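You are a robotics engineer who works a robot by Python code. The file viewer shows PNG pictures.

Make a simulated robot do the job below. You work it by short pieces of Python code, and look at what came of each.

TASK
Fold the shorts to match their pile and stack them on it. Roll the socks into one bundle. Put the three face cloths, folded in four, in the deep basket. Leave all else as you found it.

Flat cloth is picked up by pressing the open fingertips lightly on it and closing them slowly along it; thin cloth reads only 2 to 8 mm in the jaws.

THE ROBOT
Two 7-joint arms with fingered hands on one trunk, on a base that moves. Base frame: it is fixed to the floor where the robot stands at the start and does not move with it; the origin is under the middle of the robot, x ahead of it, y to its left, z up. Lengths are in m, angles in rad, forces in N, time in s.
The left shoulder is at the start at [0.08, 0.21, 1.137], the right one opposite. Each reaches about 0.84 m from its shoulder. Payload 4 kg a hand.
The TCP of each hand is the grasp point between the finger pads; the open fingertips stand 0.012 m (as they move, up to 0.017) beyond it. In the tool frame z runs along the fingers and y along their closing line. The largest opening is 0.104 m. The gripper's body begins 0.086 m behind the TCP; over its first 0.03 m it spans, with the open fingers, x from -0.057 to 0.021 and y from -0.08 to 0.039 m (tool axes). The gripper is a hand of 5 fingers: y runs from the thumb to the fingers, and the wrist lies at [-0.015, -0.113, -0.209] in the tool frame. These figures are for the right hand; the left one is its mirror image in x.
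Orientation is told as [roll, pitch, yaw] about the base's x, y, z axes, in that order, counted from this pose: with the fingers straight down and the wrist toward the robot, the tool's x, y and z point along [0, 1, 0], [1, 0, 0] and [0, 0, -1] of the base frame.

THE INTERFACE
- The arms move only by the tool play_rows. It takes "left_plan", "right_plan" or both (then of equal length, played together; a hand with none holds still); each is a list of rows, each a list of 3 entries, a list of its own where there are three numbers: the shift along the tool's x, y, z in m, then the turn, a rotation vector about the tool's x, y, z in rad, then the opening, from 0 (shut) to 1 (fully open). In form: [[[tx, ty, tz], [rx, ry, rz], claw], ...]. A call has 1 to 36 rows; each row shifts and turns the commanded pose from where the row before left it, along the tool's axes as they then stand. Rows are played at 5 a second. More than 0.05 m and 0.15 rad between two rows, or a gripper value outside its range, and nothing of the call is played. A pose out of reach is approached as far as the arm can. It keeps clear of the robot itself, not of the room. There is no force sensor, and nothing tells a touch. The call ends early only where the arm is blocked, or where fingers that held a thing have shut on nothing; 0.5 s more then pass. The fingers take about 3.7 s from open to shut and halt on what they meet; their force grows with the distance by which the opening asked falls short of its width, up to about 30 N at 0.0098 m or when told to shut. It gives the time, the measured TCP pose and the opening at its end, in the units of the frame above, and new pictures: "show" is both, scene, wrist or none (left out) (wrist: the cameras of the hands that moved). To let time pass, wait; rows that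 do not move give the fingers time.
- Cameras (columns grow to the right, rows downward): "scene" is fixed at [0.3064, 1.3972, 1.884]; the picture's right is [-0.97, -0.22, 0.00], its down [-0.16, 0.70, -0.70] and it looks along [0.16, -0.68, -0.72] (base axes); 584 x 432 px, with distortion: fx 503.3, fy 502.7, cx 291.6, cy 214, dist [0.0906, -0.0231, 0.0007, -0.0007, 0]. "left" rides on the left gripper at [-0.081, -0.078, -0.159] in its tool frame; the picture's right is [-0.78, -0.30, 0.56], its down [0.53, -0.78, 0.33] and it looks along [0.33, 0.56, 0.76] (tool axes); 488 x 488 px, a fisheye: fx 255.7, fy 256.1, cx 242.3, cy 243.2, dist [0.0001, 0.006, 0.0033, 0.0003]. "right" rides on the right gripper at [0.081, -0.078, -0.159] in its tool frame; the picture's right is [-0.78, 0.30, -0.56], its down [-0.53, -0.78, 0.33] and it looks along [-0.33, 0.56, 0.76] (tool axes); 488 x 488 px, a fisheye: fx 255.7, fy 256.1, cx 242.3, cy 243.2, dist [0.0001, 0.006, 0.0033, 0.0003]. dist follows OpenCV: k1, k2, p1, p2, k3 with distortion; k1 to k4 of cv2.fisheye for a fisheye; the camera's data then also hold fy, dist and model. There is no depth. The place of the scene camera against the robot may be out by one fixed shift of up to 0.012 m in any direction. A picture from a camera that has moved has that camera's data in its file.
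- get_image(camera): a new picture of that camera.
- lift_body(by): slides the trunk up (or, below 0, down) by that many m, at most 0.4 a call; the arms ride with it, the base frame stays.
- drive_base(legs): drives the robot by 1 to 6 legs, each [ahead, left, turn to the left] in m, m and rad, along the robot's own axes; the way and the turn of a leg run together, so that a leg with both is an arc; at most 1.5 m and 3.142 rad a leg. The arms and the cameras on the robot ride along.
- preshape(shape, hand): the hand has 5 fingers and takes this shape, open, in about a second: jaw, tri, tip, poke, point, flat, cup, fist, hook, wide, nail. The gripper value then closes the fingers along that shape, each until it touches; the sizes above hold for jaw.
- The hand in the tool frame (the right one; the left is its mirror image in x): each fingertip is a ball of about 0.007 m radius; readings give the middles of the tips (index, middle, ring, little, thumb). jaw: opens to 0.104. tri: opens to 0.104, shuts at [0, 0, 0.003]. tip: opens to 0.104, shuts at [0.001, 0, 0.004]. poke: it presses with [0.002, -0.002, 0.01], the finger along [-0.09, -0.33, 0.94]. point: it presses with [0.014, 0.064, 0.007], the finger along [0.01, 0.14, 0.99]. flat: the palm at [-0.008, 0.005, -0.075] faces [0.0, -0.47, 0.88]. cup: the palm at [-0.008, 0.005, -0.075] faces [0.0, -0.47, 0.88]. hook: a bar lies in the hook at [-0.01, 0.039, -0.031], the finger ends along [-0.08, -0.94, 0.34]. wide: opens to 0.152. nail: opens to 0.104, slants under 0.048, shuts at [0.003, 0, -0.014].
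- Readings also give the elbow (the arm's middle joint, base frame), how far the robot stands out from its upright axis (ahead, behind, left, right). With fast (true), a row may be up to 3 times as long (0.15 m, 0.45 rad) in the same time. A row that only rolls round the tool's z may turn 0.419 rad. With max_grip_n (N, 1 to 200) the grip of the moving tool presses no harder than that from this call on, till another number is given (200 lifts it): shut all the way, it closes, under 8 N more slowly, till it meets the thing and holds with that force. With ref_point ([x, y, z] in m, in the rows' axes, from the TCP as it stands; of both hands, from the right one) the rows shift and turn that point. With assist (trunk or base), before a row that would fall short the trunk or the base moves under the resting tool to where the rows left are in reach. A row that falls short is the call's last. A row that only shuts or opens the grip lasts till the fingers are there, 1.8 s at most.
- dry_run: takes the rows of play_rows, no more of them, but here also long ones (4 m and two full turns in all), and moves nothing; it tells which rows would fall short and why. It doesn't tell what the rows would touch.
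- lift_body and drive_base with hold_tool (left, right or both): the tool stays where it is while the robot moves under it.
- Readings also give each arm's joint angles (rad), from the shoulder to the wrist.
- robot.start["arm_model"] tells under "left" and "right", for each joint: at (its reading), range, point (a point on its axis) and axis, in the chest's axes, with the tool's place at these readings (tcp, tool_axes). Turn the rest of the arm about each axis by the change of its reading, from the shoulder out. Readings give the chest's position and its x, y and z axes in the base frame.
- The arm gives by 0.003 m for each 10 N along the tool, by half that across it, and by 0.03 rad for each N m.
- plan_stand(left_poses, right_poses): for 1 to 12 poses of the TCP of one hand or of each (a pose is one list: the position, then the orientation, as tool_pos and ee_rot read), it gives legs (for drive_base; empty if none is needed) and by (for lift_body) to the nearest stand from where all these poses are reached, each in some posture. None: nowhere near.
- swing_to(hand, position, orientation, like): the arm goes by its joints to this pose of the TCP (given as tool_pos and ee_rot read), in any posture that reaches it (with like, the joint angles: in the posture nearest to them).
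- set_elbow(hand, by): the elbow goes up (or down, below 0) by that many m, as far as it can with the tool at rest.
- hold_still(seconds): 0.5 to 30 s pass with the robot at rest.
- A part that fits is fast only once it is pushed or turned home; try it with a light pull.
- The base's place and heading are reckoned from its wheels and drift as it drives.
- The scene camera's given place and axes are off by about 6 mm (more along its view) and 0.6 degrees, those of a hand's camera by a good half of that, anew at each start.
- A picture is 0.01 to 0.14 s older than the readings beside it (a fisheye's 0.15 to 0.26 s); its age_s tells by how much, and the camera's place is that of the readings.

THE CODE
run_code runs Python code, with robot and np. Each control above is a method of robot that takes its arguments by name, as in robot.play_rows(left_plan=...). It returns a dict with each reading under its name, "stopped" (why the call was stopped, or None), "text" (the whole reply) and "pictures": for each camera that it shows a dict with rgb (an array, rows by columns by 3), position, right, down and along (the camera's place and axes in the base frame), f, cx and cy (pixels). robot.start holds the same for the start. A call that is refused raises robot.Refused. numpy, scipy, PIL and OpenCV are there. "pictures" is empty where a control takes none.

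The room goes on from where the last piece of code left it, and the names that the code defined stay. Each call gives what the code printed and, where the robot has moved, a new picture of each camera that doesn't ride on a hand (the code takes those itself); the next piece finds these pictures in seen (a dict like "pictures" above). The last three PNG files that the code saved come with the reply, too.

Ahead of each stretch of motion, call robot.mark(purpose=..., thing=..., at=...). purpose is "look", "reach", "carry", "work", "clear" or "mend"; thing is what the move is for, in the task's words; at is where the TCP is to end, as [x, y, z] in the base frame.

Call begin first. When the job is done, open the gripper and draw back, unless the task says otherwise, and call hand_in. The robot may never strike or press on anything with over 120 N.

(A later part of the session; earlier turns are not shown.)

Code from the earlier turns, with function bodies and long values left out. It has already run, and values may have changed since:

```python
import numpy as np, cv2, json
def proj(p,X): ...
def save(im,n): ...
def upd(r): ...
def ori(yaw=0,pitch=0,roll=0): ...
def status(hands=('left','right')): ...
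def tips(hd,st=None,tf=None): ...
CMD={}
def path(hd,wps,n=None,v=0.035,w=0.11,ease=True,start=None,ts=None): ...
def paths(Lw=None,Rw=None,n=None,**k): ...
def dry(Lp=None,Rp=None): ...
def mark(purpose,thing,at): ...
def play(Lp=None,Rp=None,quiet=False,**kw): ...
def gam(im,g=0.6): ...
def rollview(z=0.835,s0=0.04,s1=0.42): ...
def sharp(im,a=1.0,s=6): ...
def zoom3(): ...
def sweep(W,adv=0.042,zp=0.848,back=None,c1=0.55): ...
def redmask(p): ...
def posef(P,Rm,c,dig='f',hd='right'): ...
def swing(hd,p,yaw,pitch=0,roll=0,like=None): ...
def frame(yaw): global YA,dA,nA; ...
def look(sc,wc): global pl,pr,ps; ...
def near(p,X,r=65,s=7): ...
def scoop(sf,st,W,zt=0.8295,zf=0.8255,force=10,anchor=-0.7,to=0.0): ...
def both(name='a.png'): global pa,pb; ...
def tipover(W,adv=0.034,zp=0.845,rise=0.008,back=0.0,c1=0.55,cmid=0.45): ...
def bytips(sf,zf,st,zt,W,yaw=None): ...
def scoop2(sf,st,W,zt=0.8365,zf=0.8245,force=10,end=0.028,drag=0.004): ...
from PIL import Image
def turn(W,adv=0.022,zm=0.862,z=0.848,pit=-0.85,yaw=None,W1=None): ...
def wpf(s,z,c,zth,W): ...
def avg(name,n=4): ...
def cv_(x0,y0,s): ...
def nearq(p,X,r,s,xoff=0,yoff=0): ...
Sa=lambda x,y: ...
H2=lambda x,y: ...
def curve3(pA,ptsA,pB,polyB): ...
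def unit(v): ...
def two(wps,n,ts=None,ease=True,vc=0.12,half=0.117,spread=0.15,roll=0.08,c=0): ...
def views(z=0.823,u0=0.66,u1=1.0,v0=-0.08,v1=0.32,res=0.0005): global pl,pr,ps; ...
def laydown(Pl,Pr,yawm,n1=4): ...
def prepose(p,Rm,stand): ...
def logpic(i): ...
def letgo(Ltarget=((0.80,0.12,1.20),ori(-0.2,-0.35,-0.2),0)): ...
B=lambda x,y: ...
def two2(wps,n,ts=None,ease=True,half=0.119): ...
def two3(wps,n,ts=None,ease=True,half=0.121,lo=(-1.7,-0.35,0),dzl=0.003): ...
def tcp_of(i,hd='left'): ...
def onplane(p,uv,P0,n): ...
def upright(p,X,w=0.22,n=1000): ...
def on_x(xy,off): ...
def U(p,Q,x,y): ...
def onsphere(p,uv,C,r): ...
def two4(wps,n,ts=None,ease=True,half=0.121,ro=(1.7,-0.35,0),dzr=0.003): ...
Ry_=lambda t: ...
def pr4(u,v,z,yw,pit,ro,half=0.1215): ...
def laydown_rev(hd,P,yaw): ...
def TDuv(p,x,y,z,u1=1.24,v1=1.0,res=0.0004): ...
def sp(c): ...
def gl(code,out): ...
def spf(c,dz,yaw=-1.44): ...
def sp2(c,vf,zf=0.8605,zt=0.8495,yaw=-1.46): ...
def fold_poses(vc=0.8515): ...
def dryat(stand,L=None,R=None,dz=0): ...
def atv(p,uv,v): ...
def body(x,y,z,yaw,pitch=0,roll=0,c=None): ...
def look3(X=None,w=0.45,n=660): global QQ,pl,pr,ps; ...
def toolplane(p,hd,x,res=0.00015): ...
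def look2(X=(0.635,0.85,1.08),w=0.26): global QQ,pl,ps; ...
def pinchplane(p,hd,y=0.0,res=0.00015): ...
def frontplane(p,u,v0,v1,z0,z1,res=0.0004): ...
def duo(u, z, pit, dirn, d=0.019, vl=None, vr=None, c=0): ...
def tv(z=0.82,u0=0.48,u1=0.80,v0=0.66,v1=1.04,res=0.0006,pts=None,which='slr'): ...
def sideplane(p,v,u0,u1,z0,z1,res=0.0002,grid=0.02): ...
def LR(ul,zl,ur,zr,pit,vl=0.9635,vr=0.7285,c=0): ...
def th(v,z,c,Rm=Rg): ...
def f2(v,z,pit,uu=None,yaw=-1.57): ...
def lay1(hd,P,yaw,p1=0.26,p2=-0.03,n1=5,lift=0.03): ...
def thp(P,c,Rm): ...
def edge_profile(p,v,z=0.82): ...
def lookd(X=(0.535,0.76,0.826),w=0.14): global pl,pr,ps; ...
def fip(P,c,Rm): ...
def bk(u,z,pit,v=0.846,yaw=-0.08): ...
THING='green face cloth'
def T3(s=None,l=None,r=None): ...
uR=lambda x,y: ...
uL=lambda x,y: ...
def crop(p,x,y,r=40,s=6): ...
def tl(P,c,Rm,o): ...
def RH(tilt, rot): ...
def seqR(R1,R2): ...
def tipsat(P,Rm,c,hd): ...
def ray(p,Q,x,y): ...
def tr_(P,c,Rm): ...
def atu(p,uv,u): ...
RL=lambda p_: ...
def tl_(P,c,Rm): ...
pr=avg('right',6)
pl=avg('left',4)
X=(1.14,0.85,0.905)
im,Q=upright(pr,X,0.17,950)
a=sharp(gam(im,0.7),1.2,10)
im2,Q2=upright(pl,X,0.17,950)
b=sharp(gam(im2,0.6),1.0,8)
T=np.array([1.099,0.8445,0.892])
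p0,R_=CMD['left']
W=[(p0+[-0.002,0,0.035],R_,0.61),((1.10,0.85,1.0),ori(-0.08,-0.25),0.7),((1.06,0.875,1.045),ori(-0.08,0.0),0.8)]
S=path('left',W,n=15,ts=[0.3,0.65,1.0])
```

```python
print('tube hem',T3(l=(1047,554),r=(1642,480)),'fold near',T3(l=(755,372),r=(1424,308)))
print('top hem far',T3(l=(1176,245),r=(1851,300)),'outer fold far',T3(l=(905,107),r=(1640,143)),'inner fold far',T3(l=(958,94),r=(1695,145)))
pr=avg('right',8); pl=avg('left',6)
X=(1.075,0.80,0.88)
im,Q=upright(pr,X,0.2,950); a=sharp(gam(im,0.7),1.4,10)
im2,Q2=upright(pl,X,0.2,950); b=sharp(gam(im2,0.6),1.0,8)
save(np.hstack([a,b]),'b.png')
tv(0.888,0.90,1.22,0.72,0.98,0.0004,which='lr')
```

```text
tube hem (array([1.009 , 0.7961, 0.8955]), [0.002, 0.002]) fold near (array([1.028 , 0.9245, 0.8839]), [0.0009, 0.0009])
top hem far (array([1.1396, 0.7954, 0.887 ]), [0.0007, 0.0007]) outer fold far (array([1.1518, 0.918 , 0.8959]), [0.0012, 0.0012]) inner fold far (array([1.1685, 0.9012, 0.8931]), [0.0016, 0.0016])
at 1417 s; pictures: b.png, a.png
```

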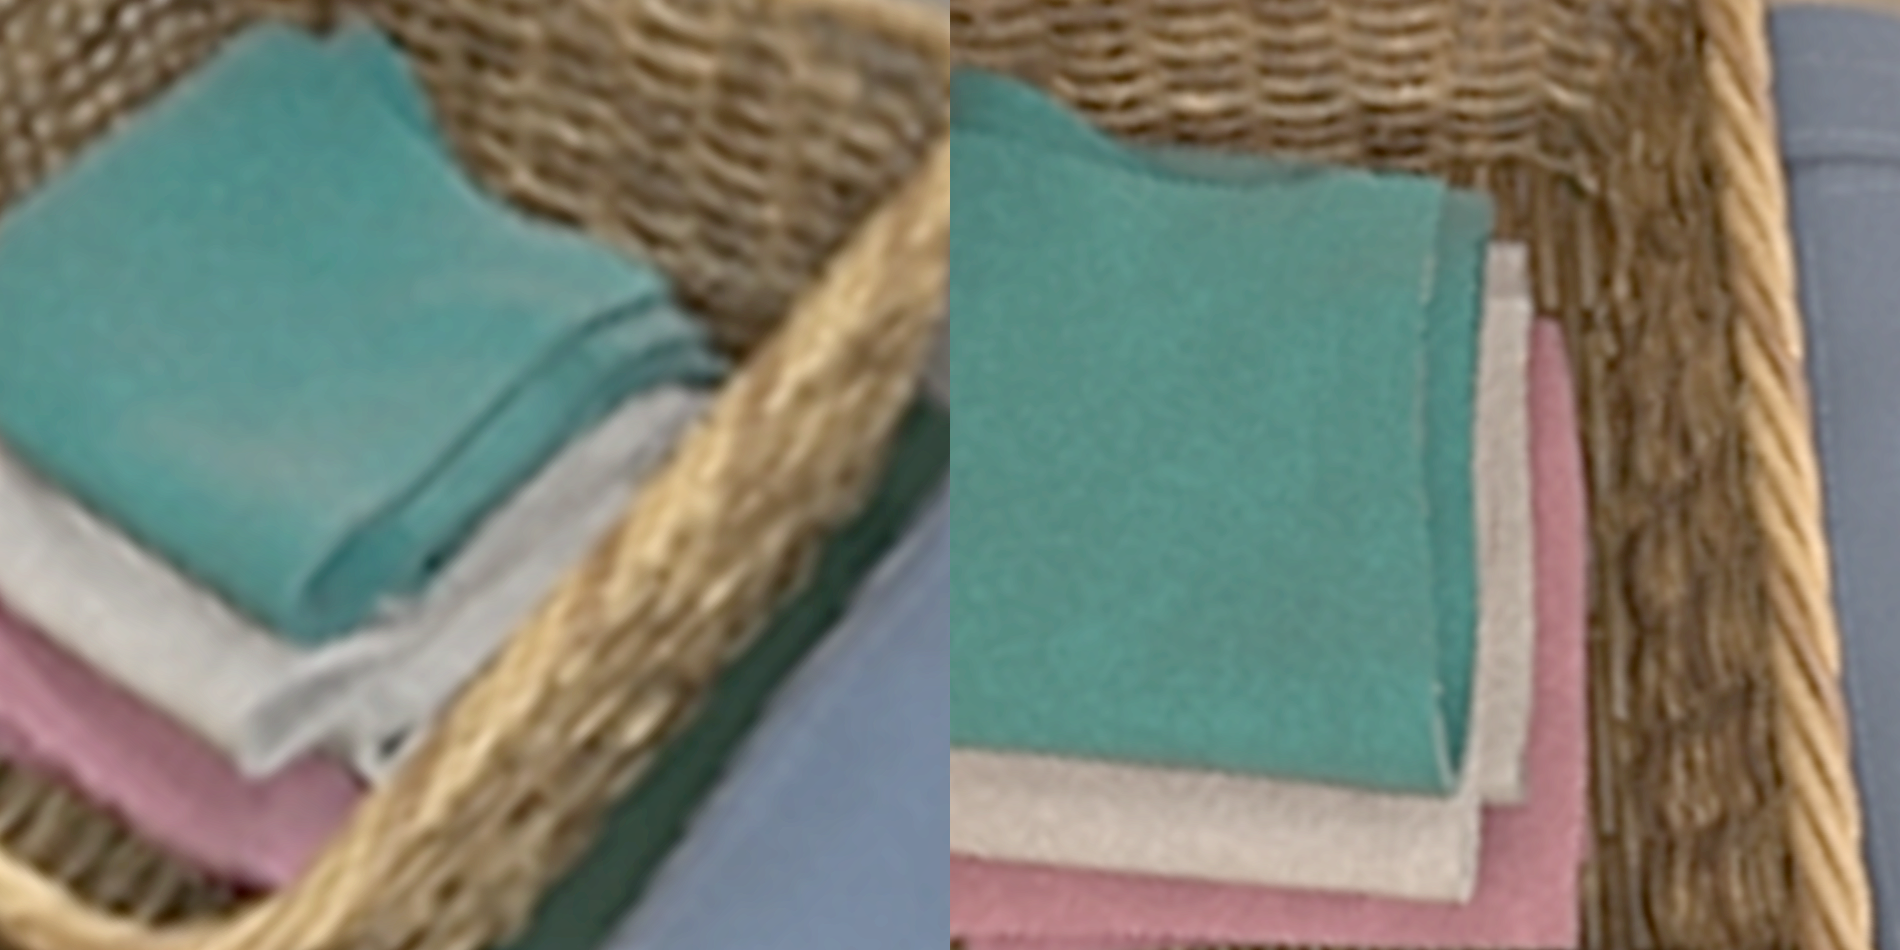

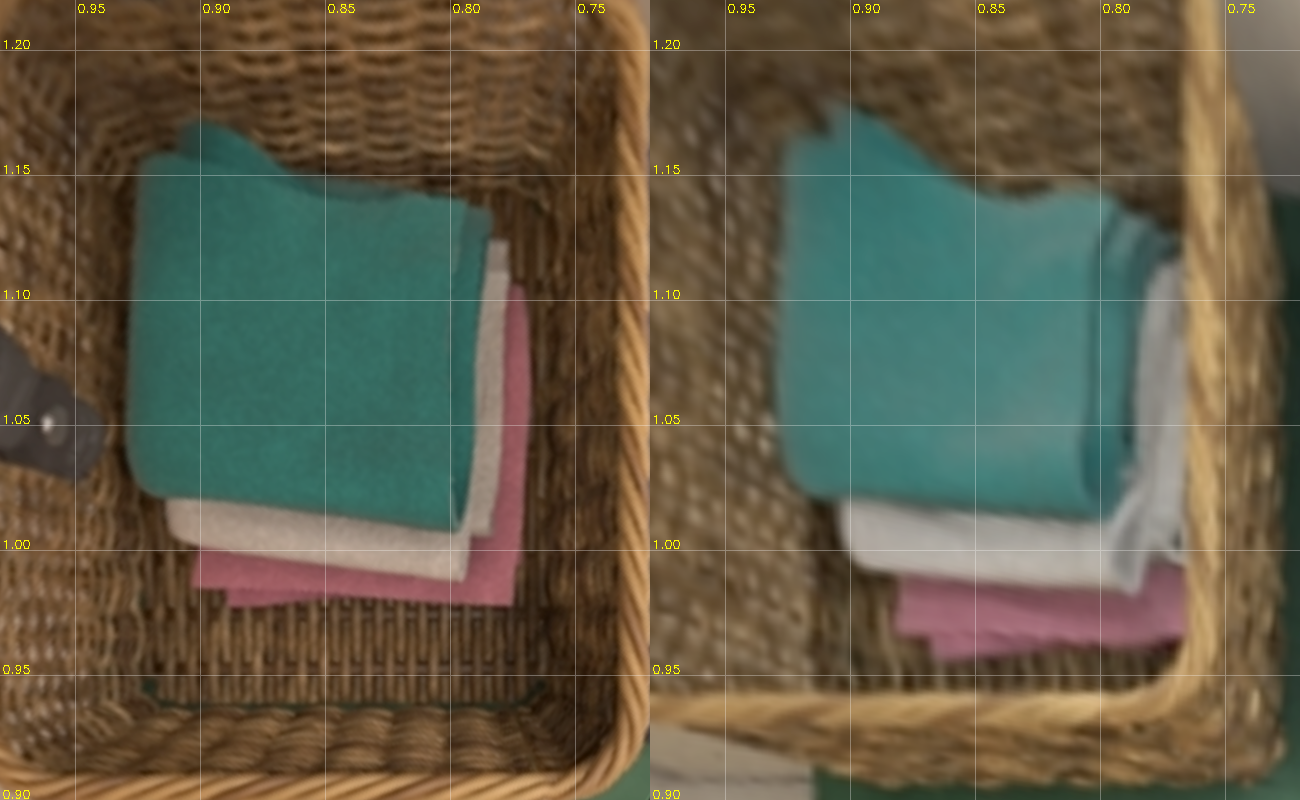

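```python
Lw=[((0.93,0.83,1.09),ori(-0.18,-0.02),0.95),((0.80,0.76,1.11),ori(-0.3,-0.05),1.0)]
Rw=[((0.78,0.46,1.12),ori(0.65,0.05),0.8),((0.68,0.34,1.11),ori(0.5,0.0),1.0)]
Lp,Rp=paths(Lw,Rw,n=17)
if dry(Lp,Rp):
    mark('clear','face cloths, shorts and socks',Lw[-1][0])
    play(Lp,Rp)
    look3((0.98,0.68,0.86),0.62); status()
```

```text
DRY: every row is in reach
l t=1420.9 p [0.7994 0.7596 1.1103] d(mm) [-0.6 -0.4  0.3] dR [ 0.004 -0.     0.007] gap 0.1007 tipz [1.1034 1.1028 1.1059 1.1253 1.0986] elb [0.67 1.08 1.18]
r t=1420.9 p [0.6794 0.3394 1.1113] d(mm) [-0.6 -0.6  1.3] dR [0.005 0.001 0.005] gap 0.104 tipz [1.1013 1.1005 1.1034 1.1232 1.1029] elb [0.34 0.15 1.19]
t 1420.9 stopped None base [ 0.3373  0.6765 -0.3566  1.176 ]
  left [0.7994 0.7596 1.1103] rpy [ 0.004 -0.049 -0.294] gap 0.1007 elbow [0.67 1.08 1.18] q [ 1.21  1.64 -0.92  2.18  1.4  -1.71  0.97]
  right [0.6794 0.3394 1.1113] rpy [ 0.005 -0.002  0.505] gap 0.104 elbow [0.34 0.15 1.19] q [ 1.13  1.65 -1.06  1.81  1.86 -1.4  -0.11]
at 1421 s; pictures: scene, b.png, a.png
```

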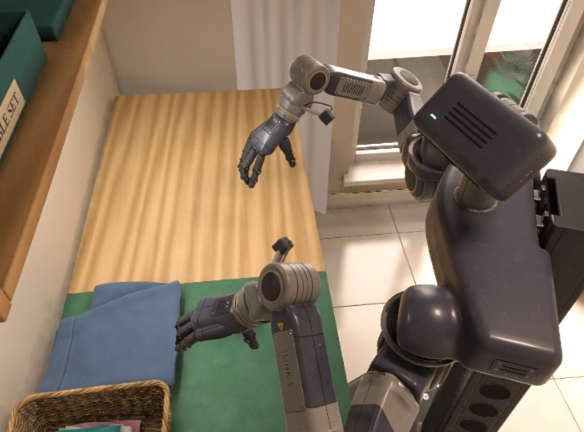

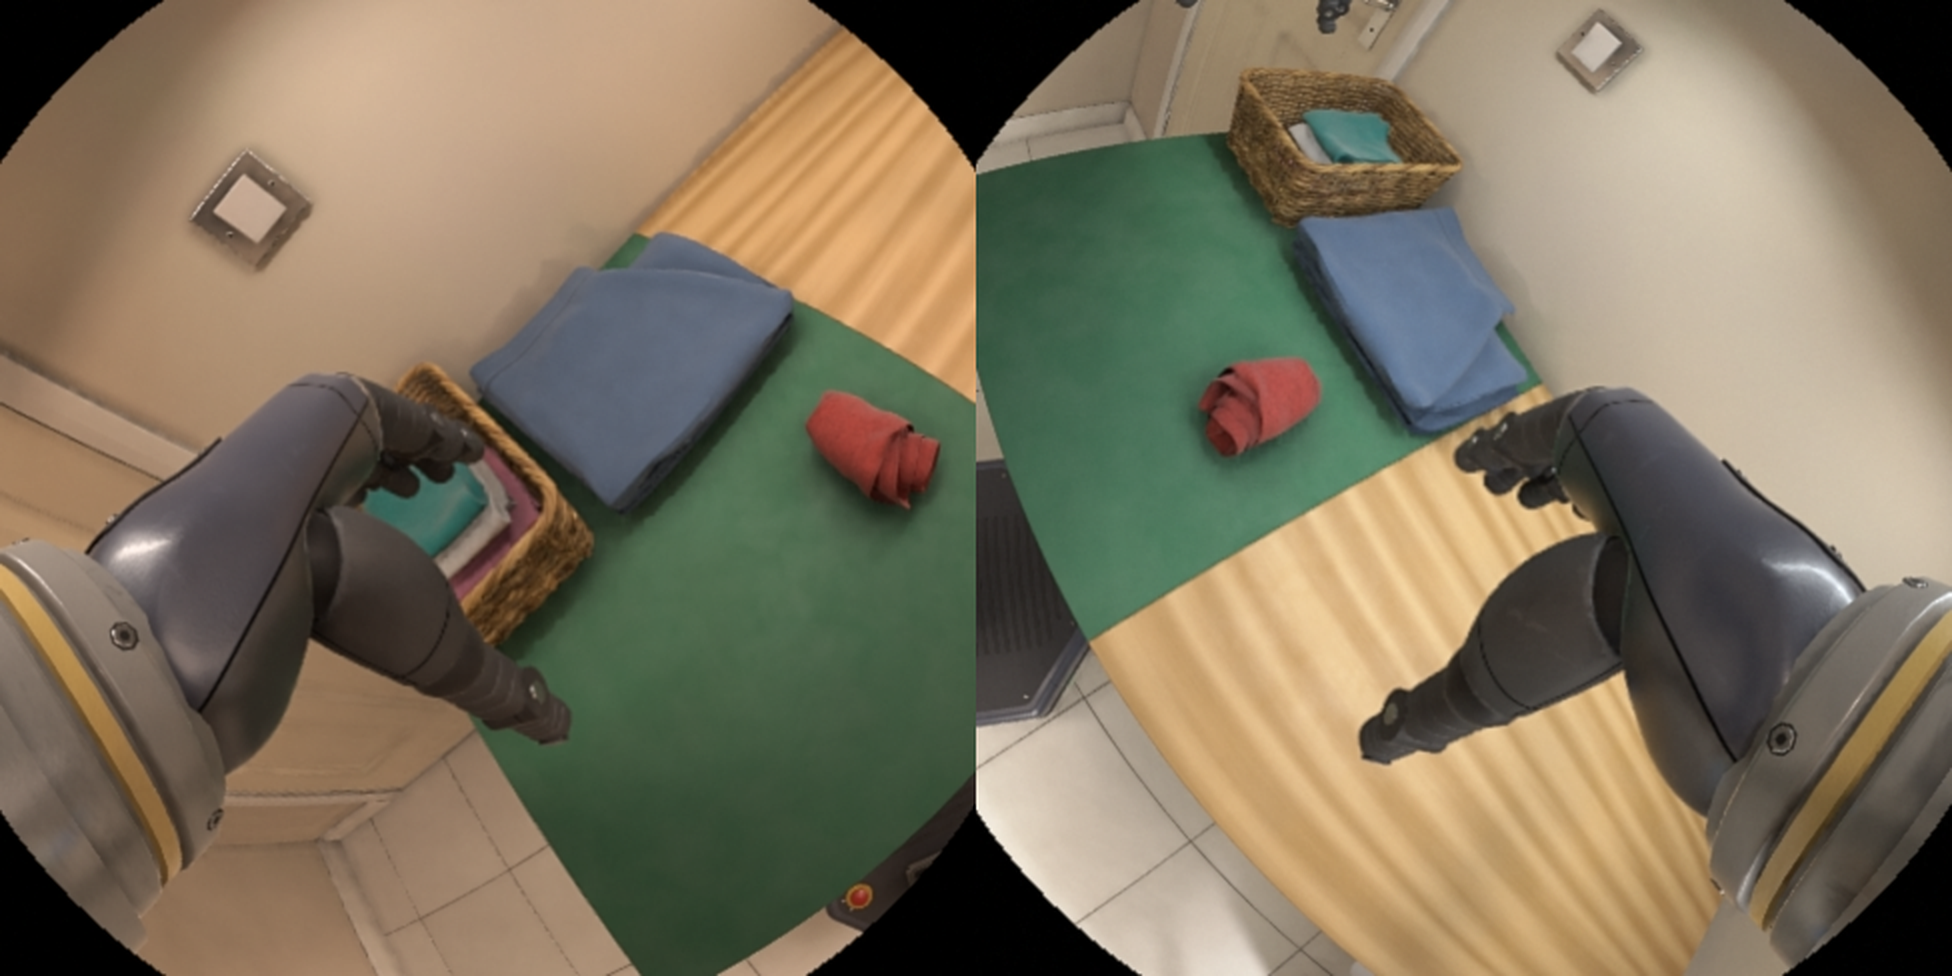

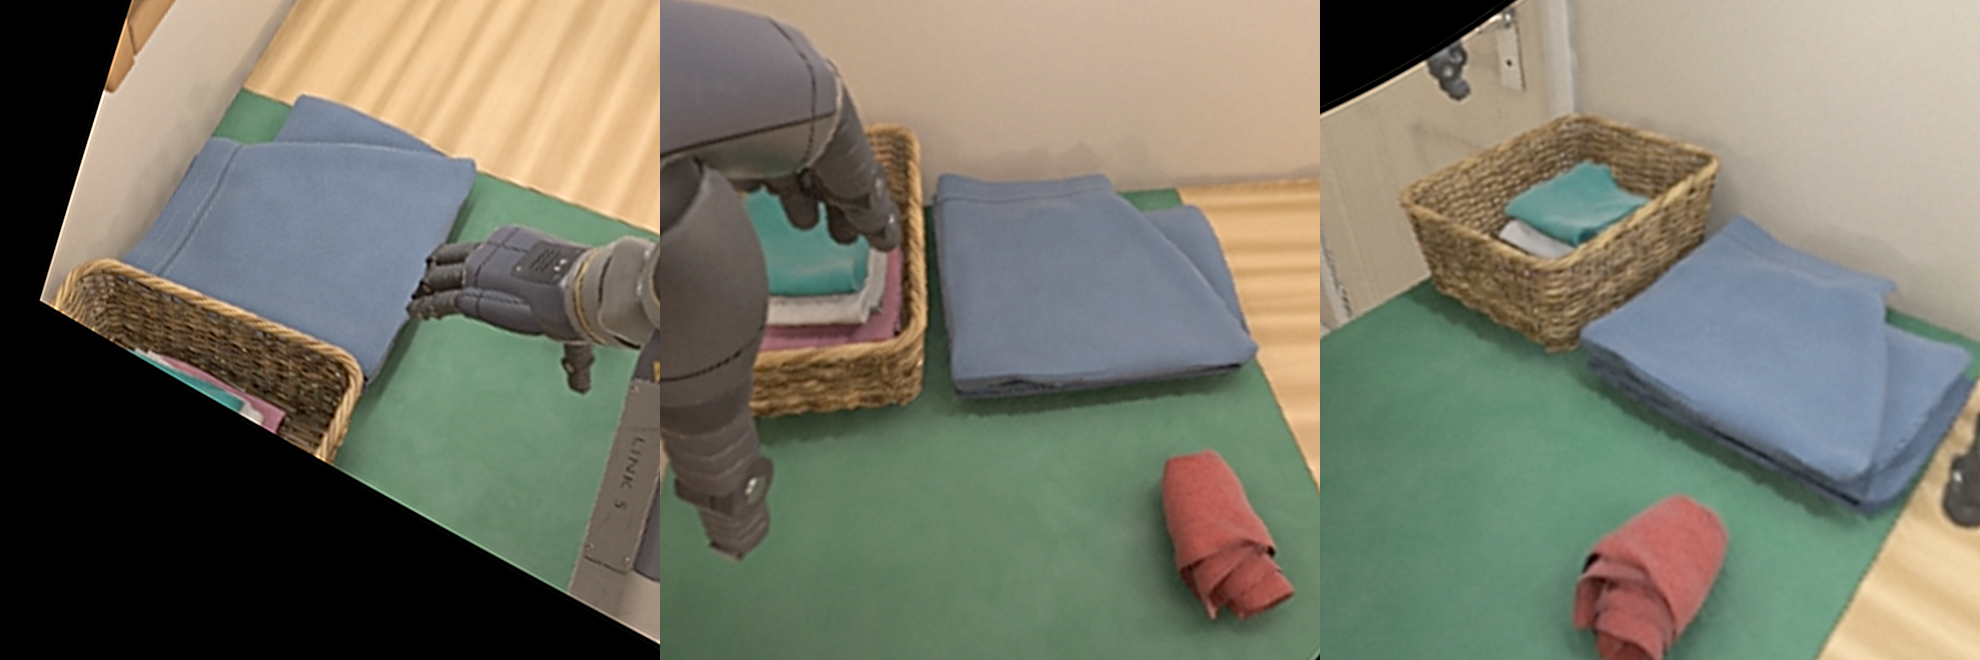

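```python
pr0=avg('right',4); pl0=avg('left',4)
upd(robot.hold_still(seconds=5))
pr1=avg('right',4); pl1=avg('left',4); ps=avg('scene',3)
for a_,b_ in((pr0,pr1),(pl0,pl1)):
    d=cv2.GaussianBlur(np.abs(a_['rgb'].astype(float)-b_['rgb'].astype(float)).mean(2),(0,0),1.5); print('max diff',d.max().round(1),'px>10',(d>10).sum())
s0=robot.start['pictures']['scene']['rgb']
Image.fromarray(np.hstack([s0,np.asarray(ps['rgb']).astype(np.uint8)])).resize((1868,691),Image.LANCZOS).save('b.png')
im,Q=upright(pr1,(1.08,0.85,0.89),0.3,800); a=sharp(gam(im,0.75),1.0,8)
im2,Q2=upright(pl1,(0.78,0.53,0.85),0.22,800); b=sharp(gam(im2,0.75),1.0,6)
save(np.hstack([a,b]),'a.png')
```

```text
max diff 20.3 px>10 1006
max diff 30.0 px>10 2839
at 1426 s; pictures: scene, b.png, a.png
```

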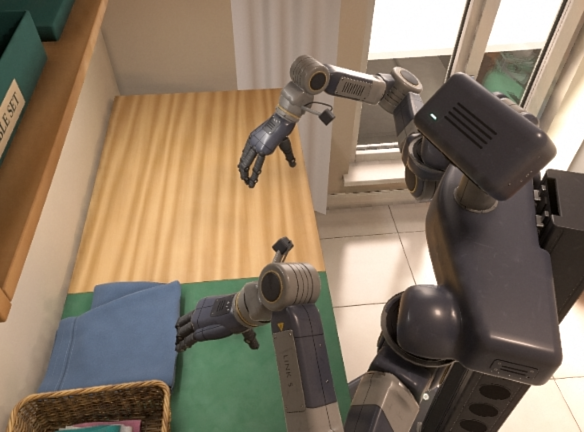

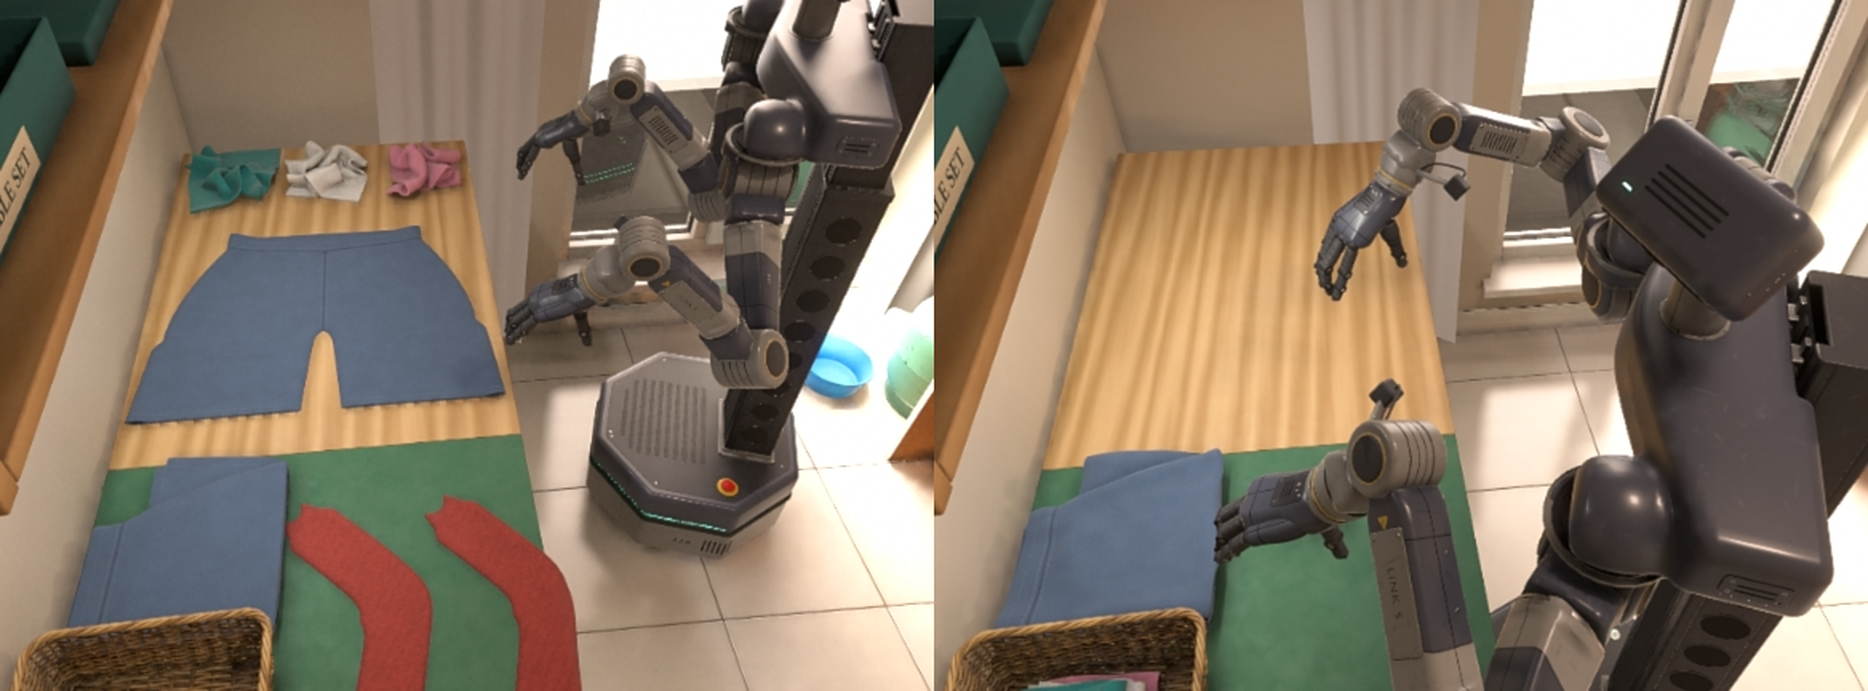

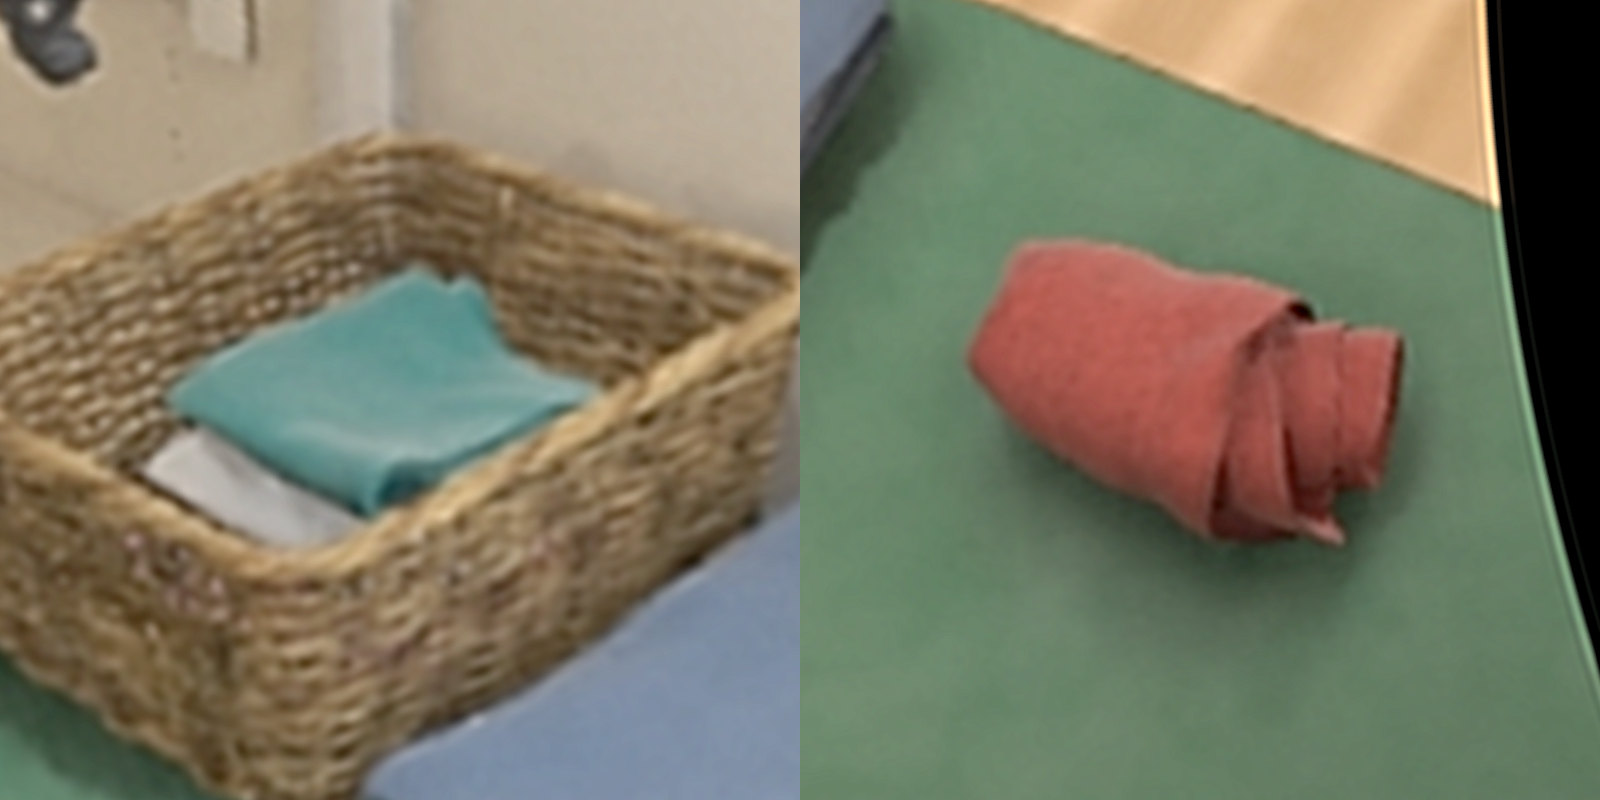

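```python
def shift(a,b,X,r=22):
    c=proj(a,X)[0].round().astype(int); g=lambda p: cv2.cvtColor(np.asarray(p['rgb']).astype(np.uint8),cv2.COLOR_RGB2GRAY).astype(np.float32)[c[1]-r:c[1]+r,c[0]-r:c[0]+r]
    return np.round(cv2.phaseCorrelate(g(a),g(b),cv2.createHanningWindow((2*r,2*r),cv2.CV_32F))[0],2)
for nm,X in dict(green=(1.08,0.86,0.89),basket=(0.93,0.75,0.92),socks=(0.77,0.53,0.86),shorts=(0.93,0.44,0.86),matcorner=(1.2,0.42,0.82)).items():
    print(nm,'right',shift(pr0,pr1,X),'left',shift(pl0,pl1,X))
```

```text
green right [0.4  0.61] left [0.56 0.48]
basket right [0.42 0.22] left [ 0.25 -0.17]
socks right [0.42 1.31] left [ 0.41 -0.1 ]
shorts right [0.35 0.77] left [0.43 0.16]
matcorner right [0.46 0.72] left [0.58 0.05]
at 1426 s; pictures: none, as the robot has not moved
```

Request:
hand_in()

```text
Handed in.
```

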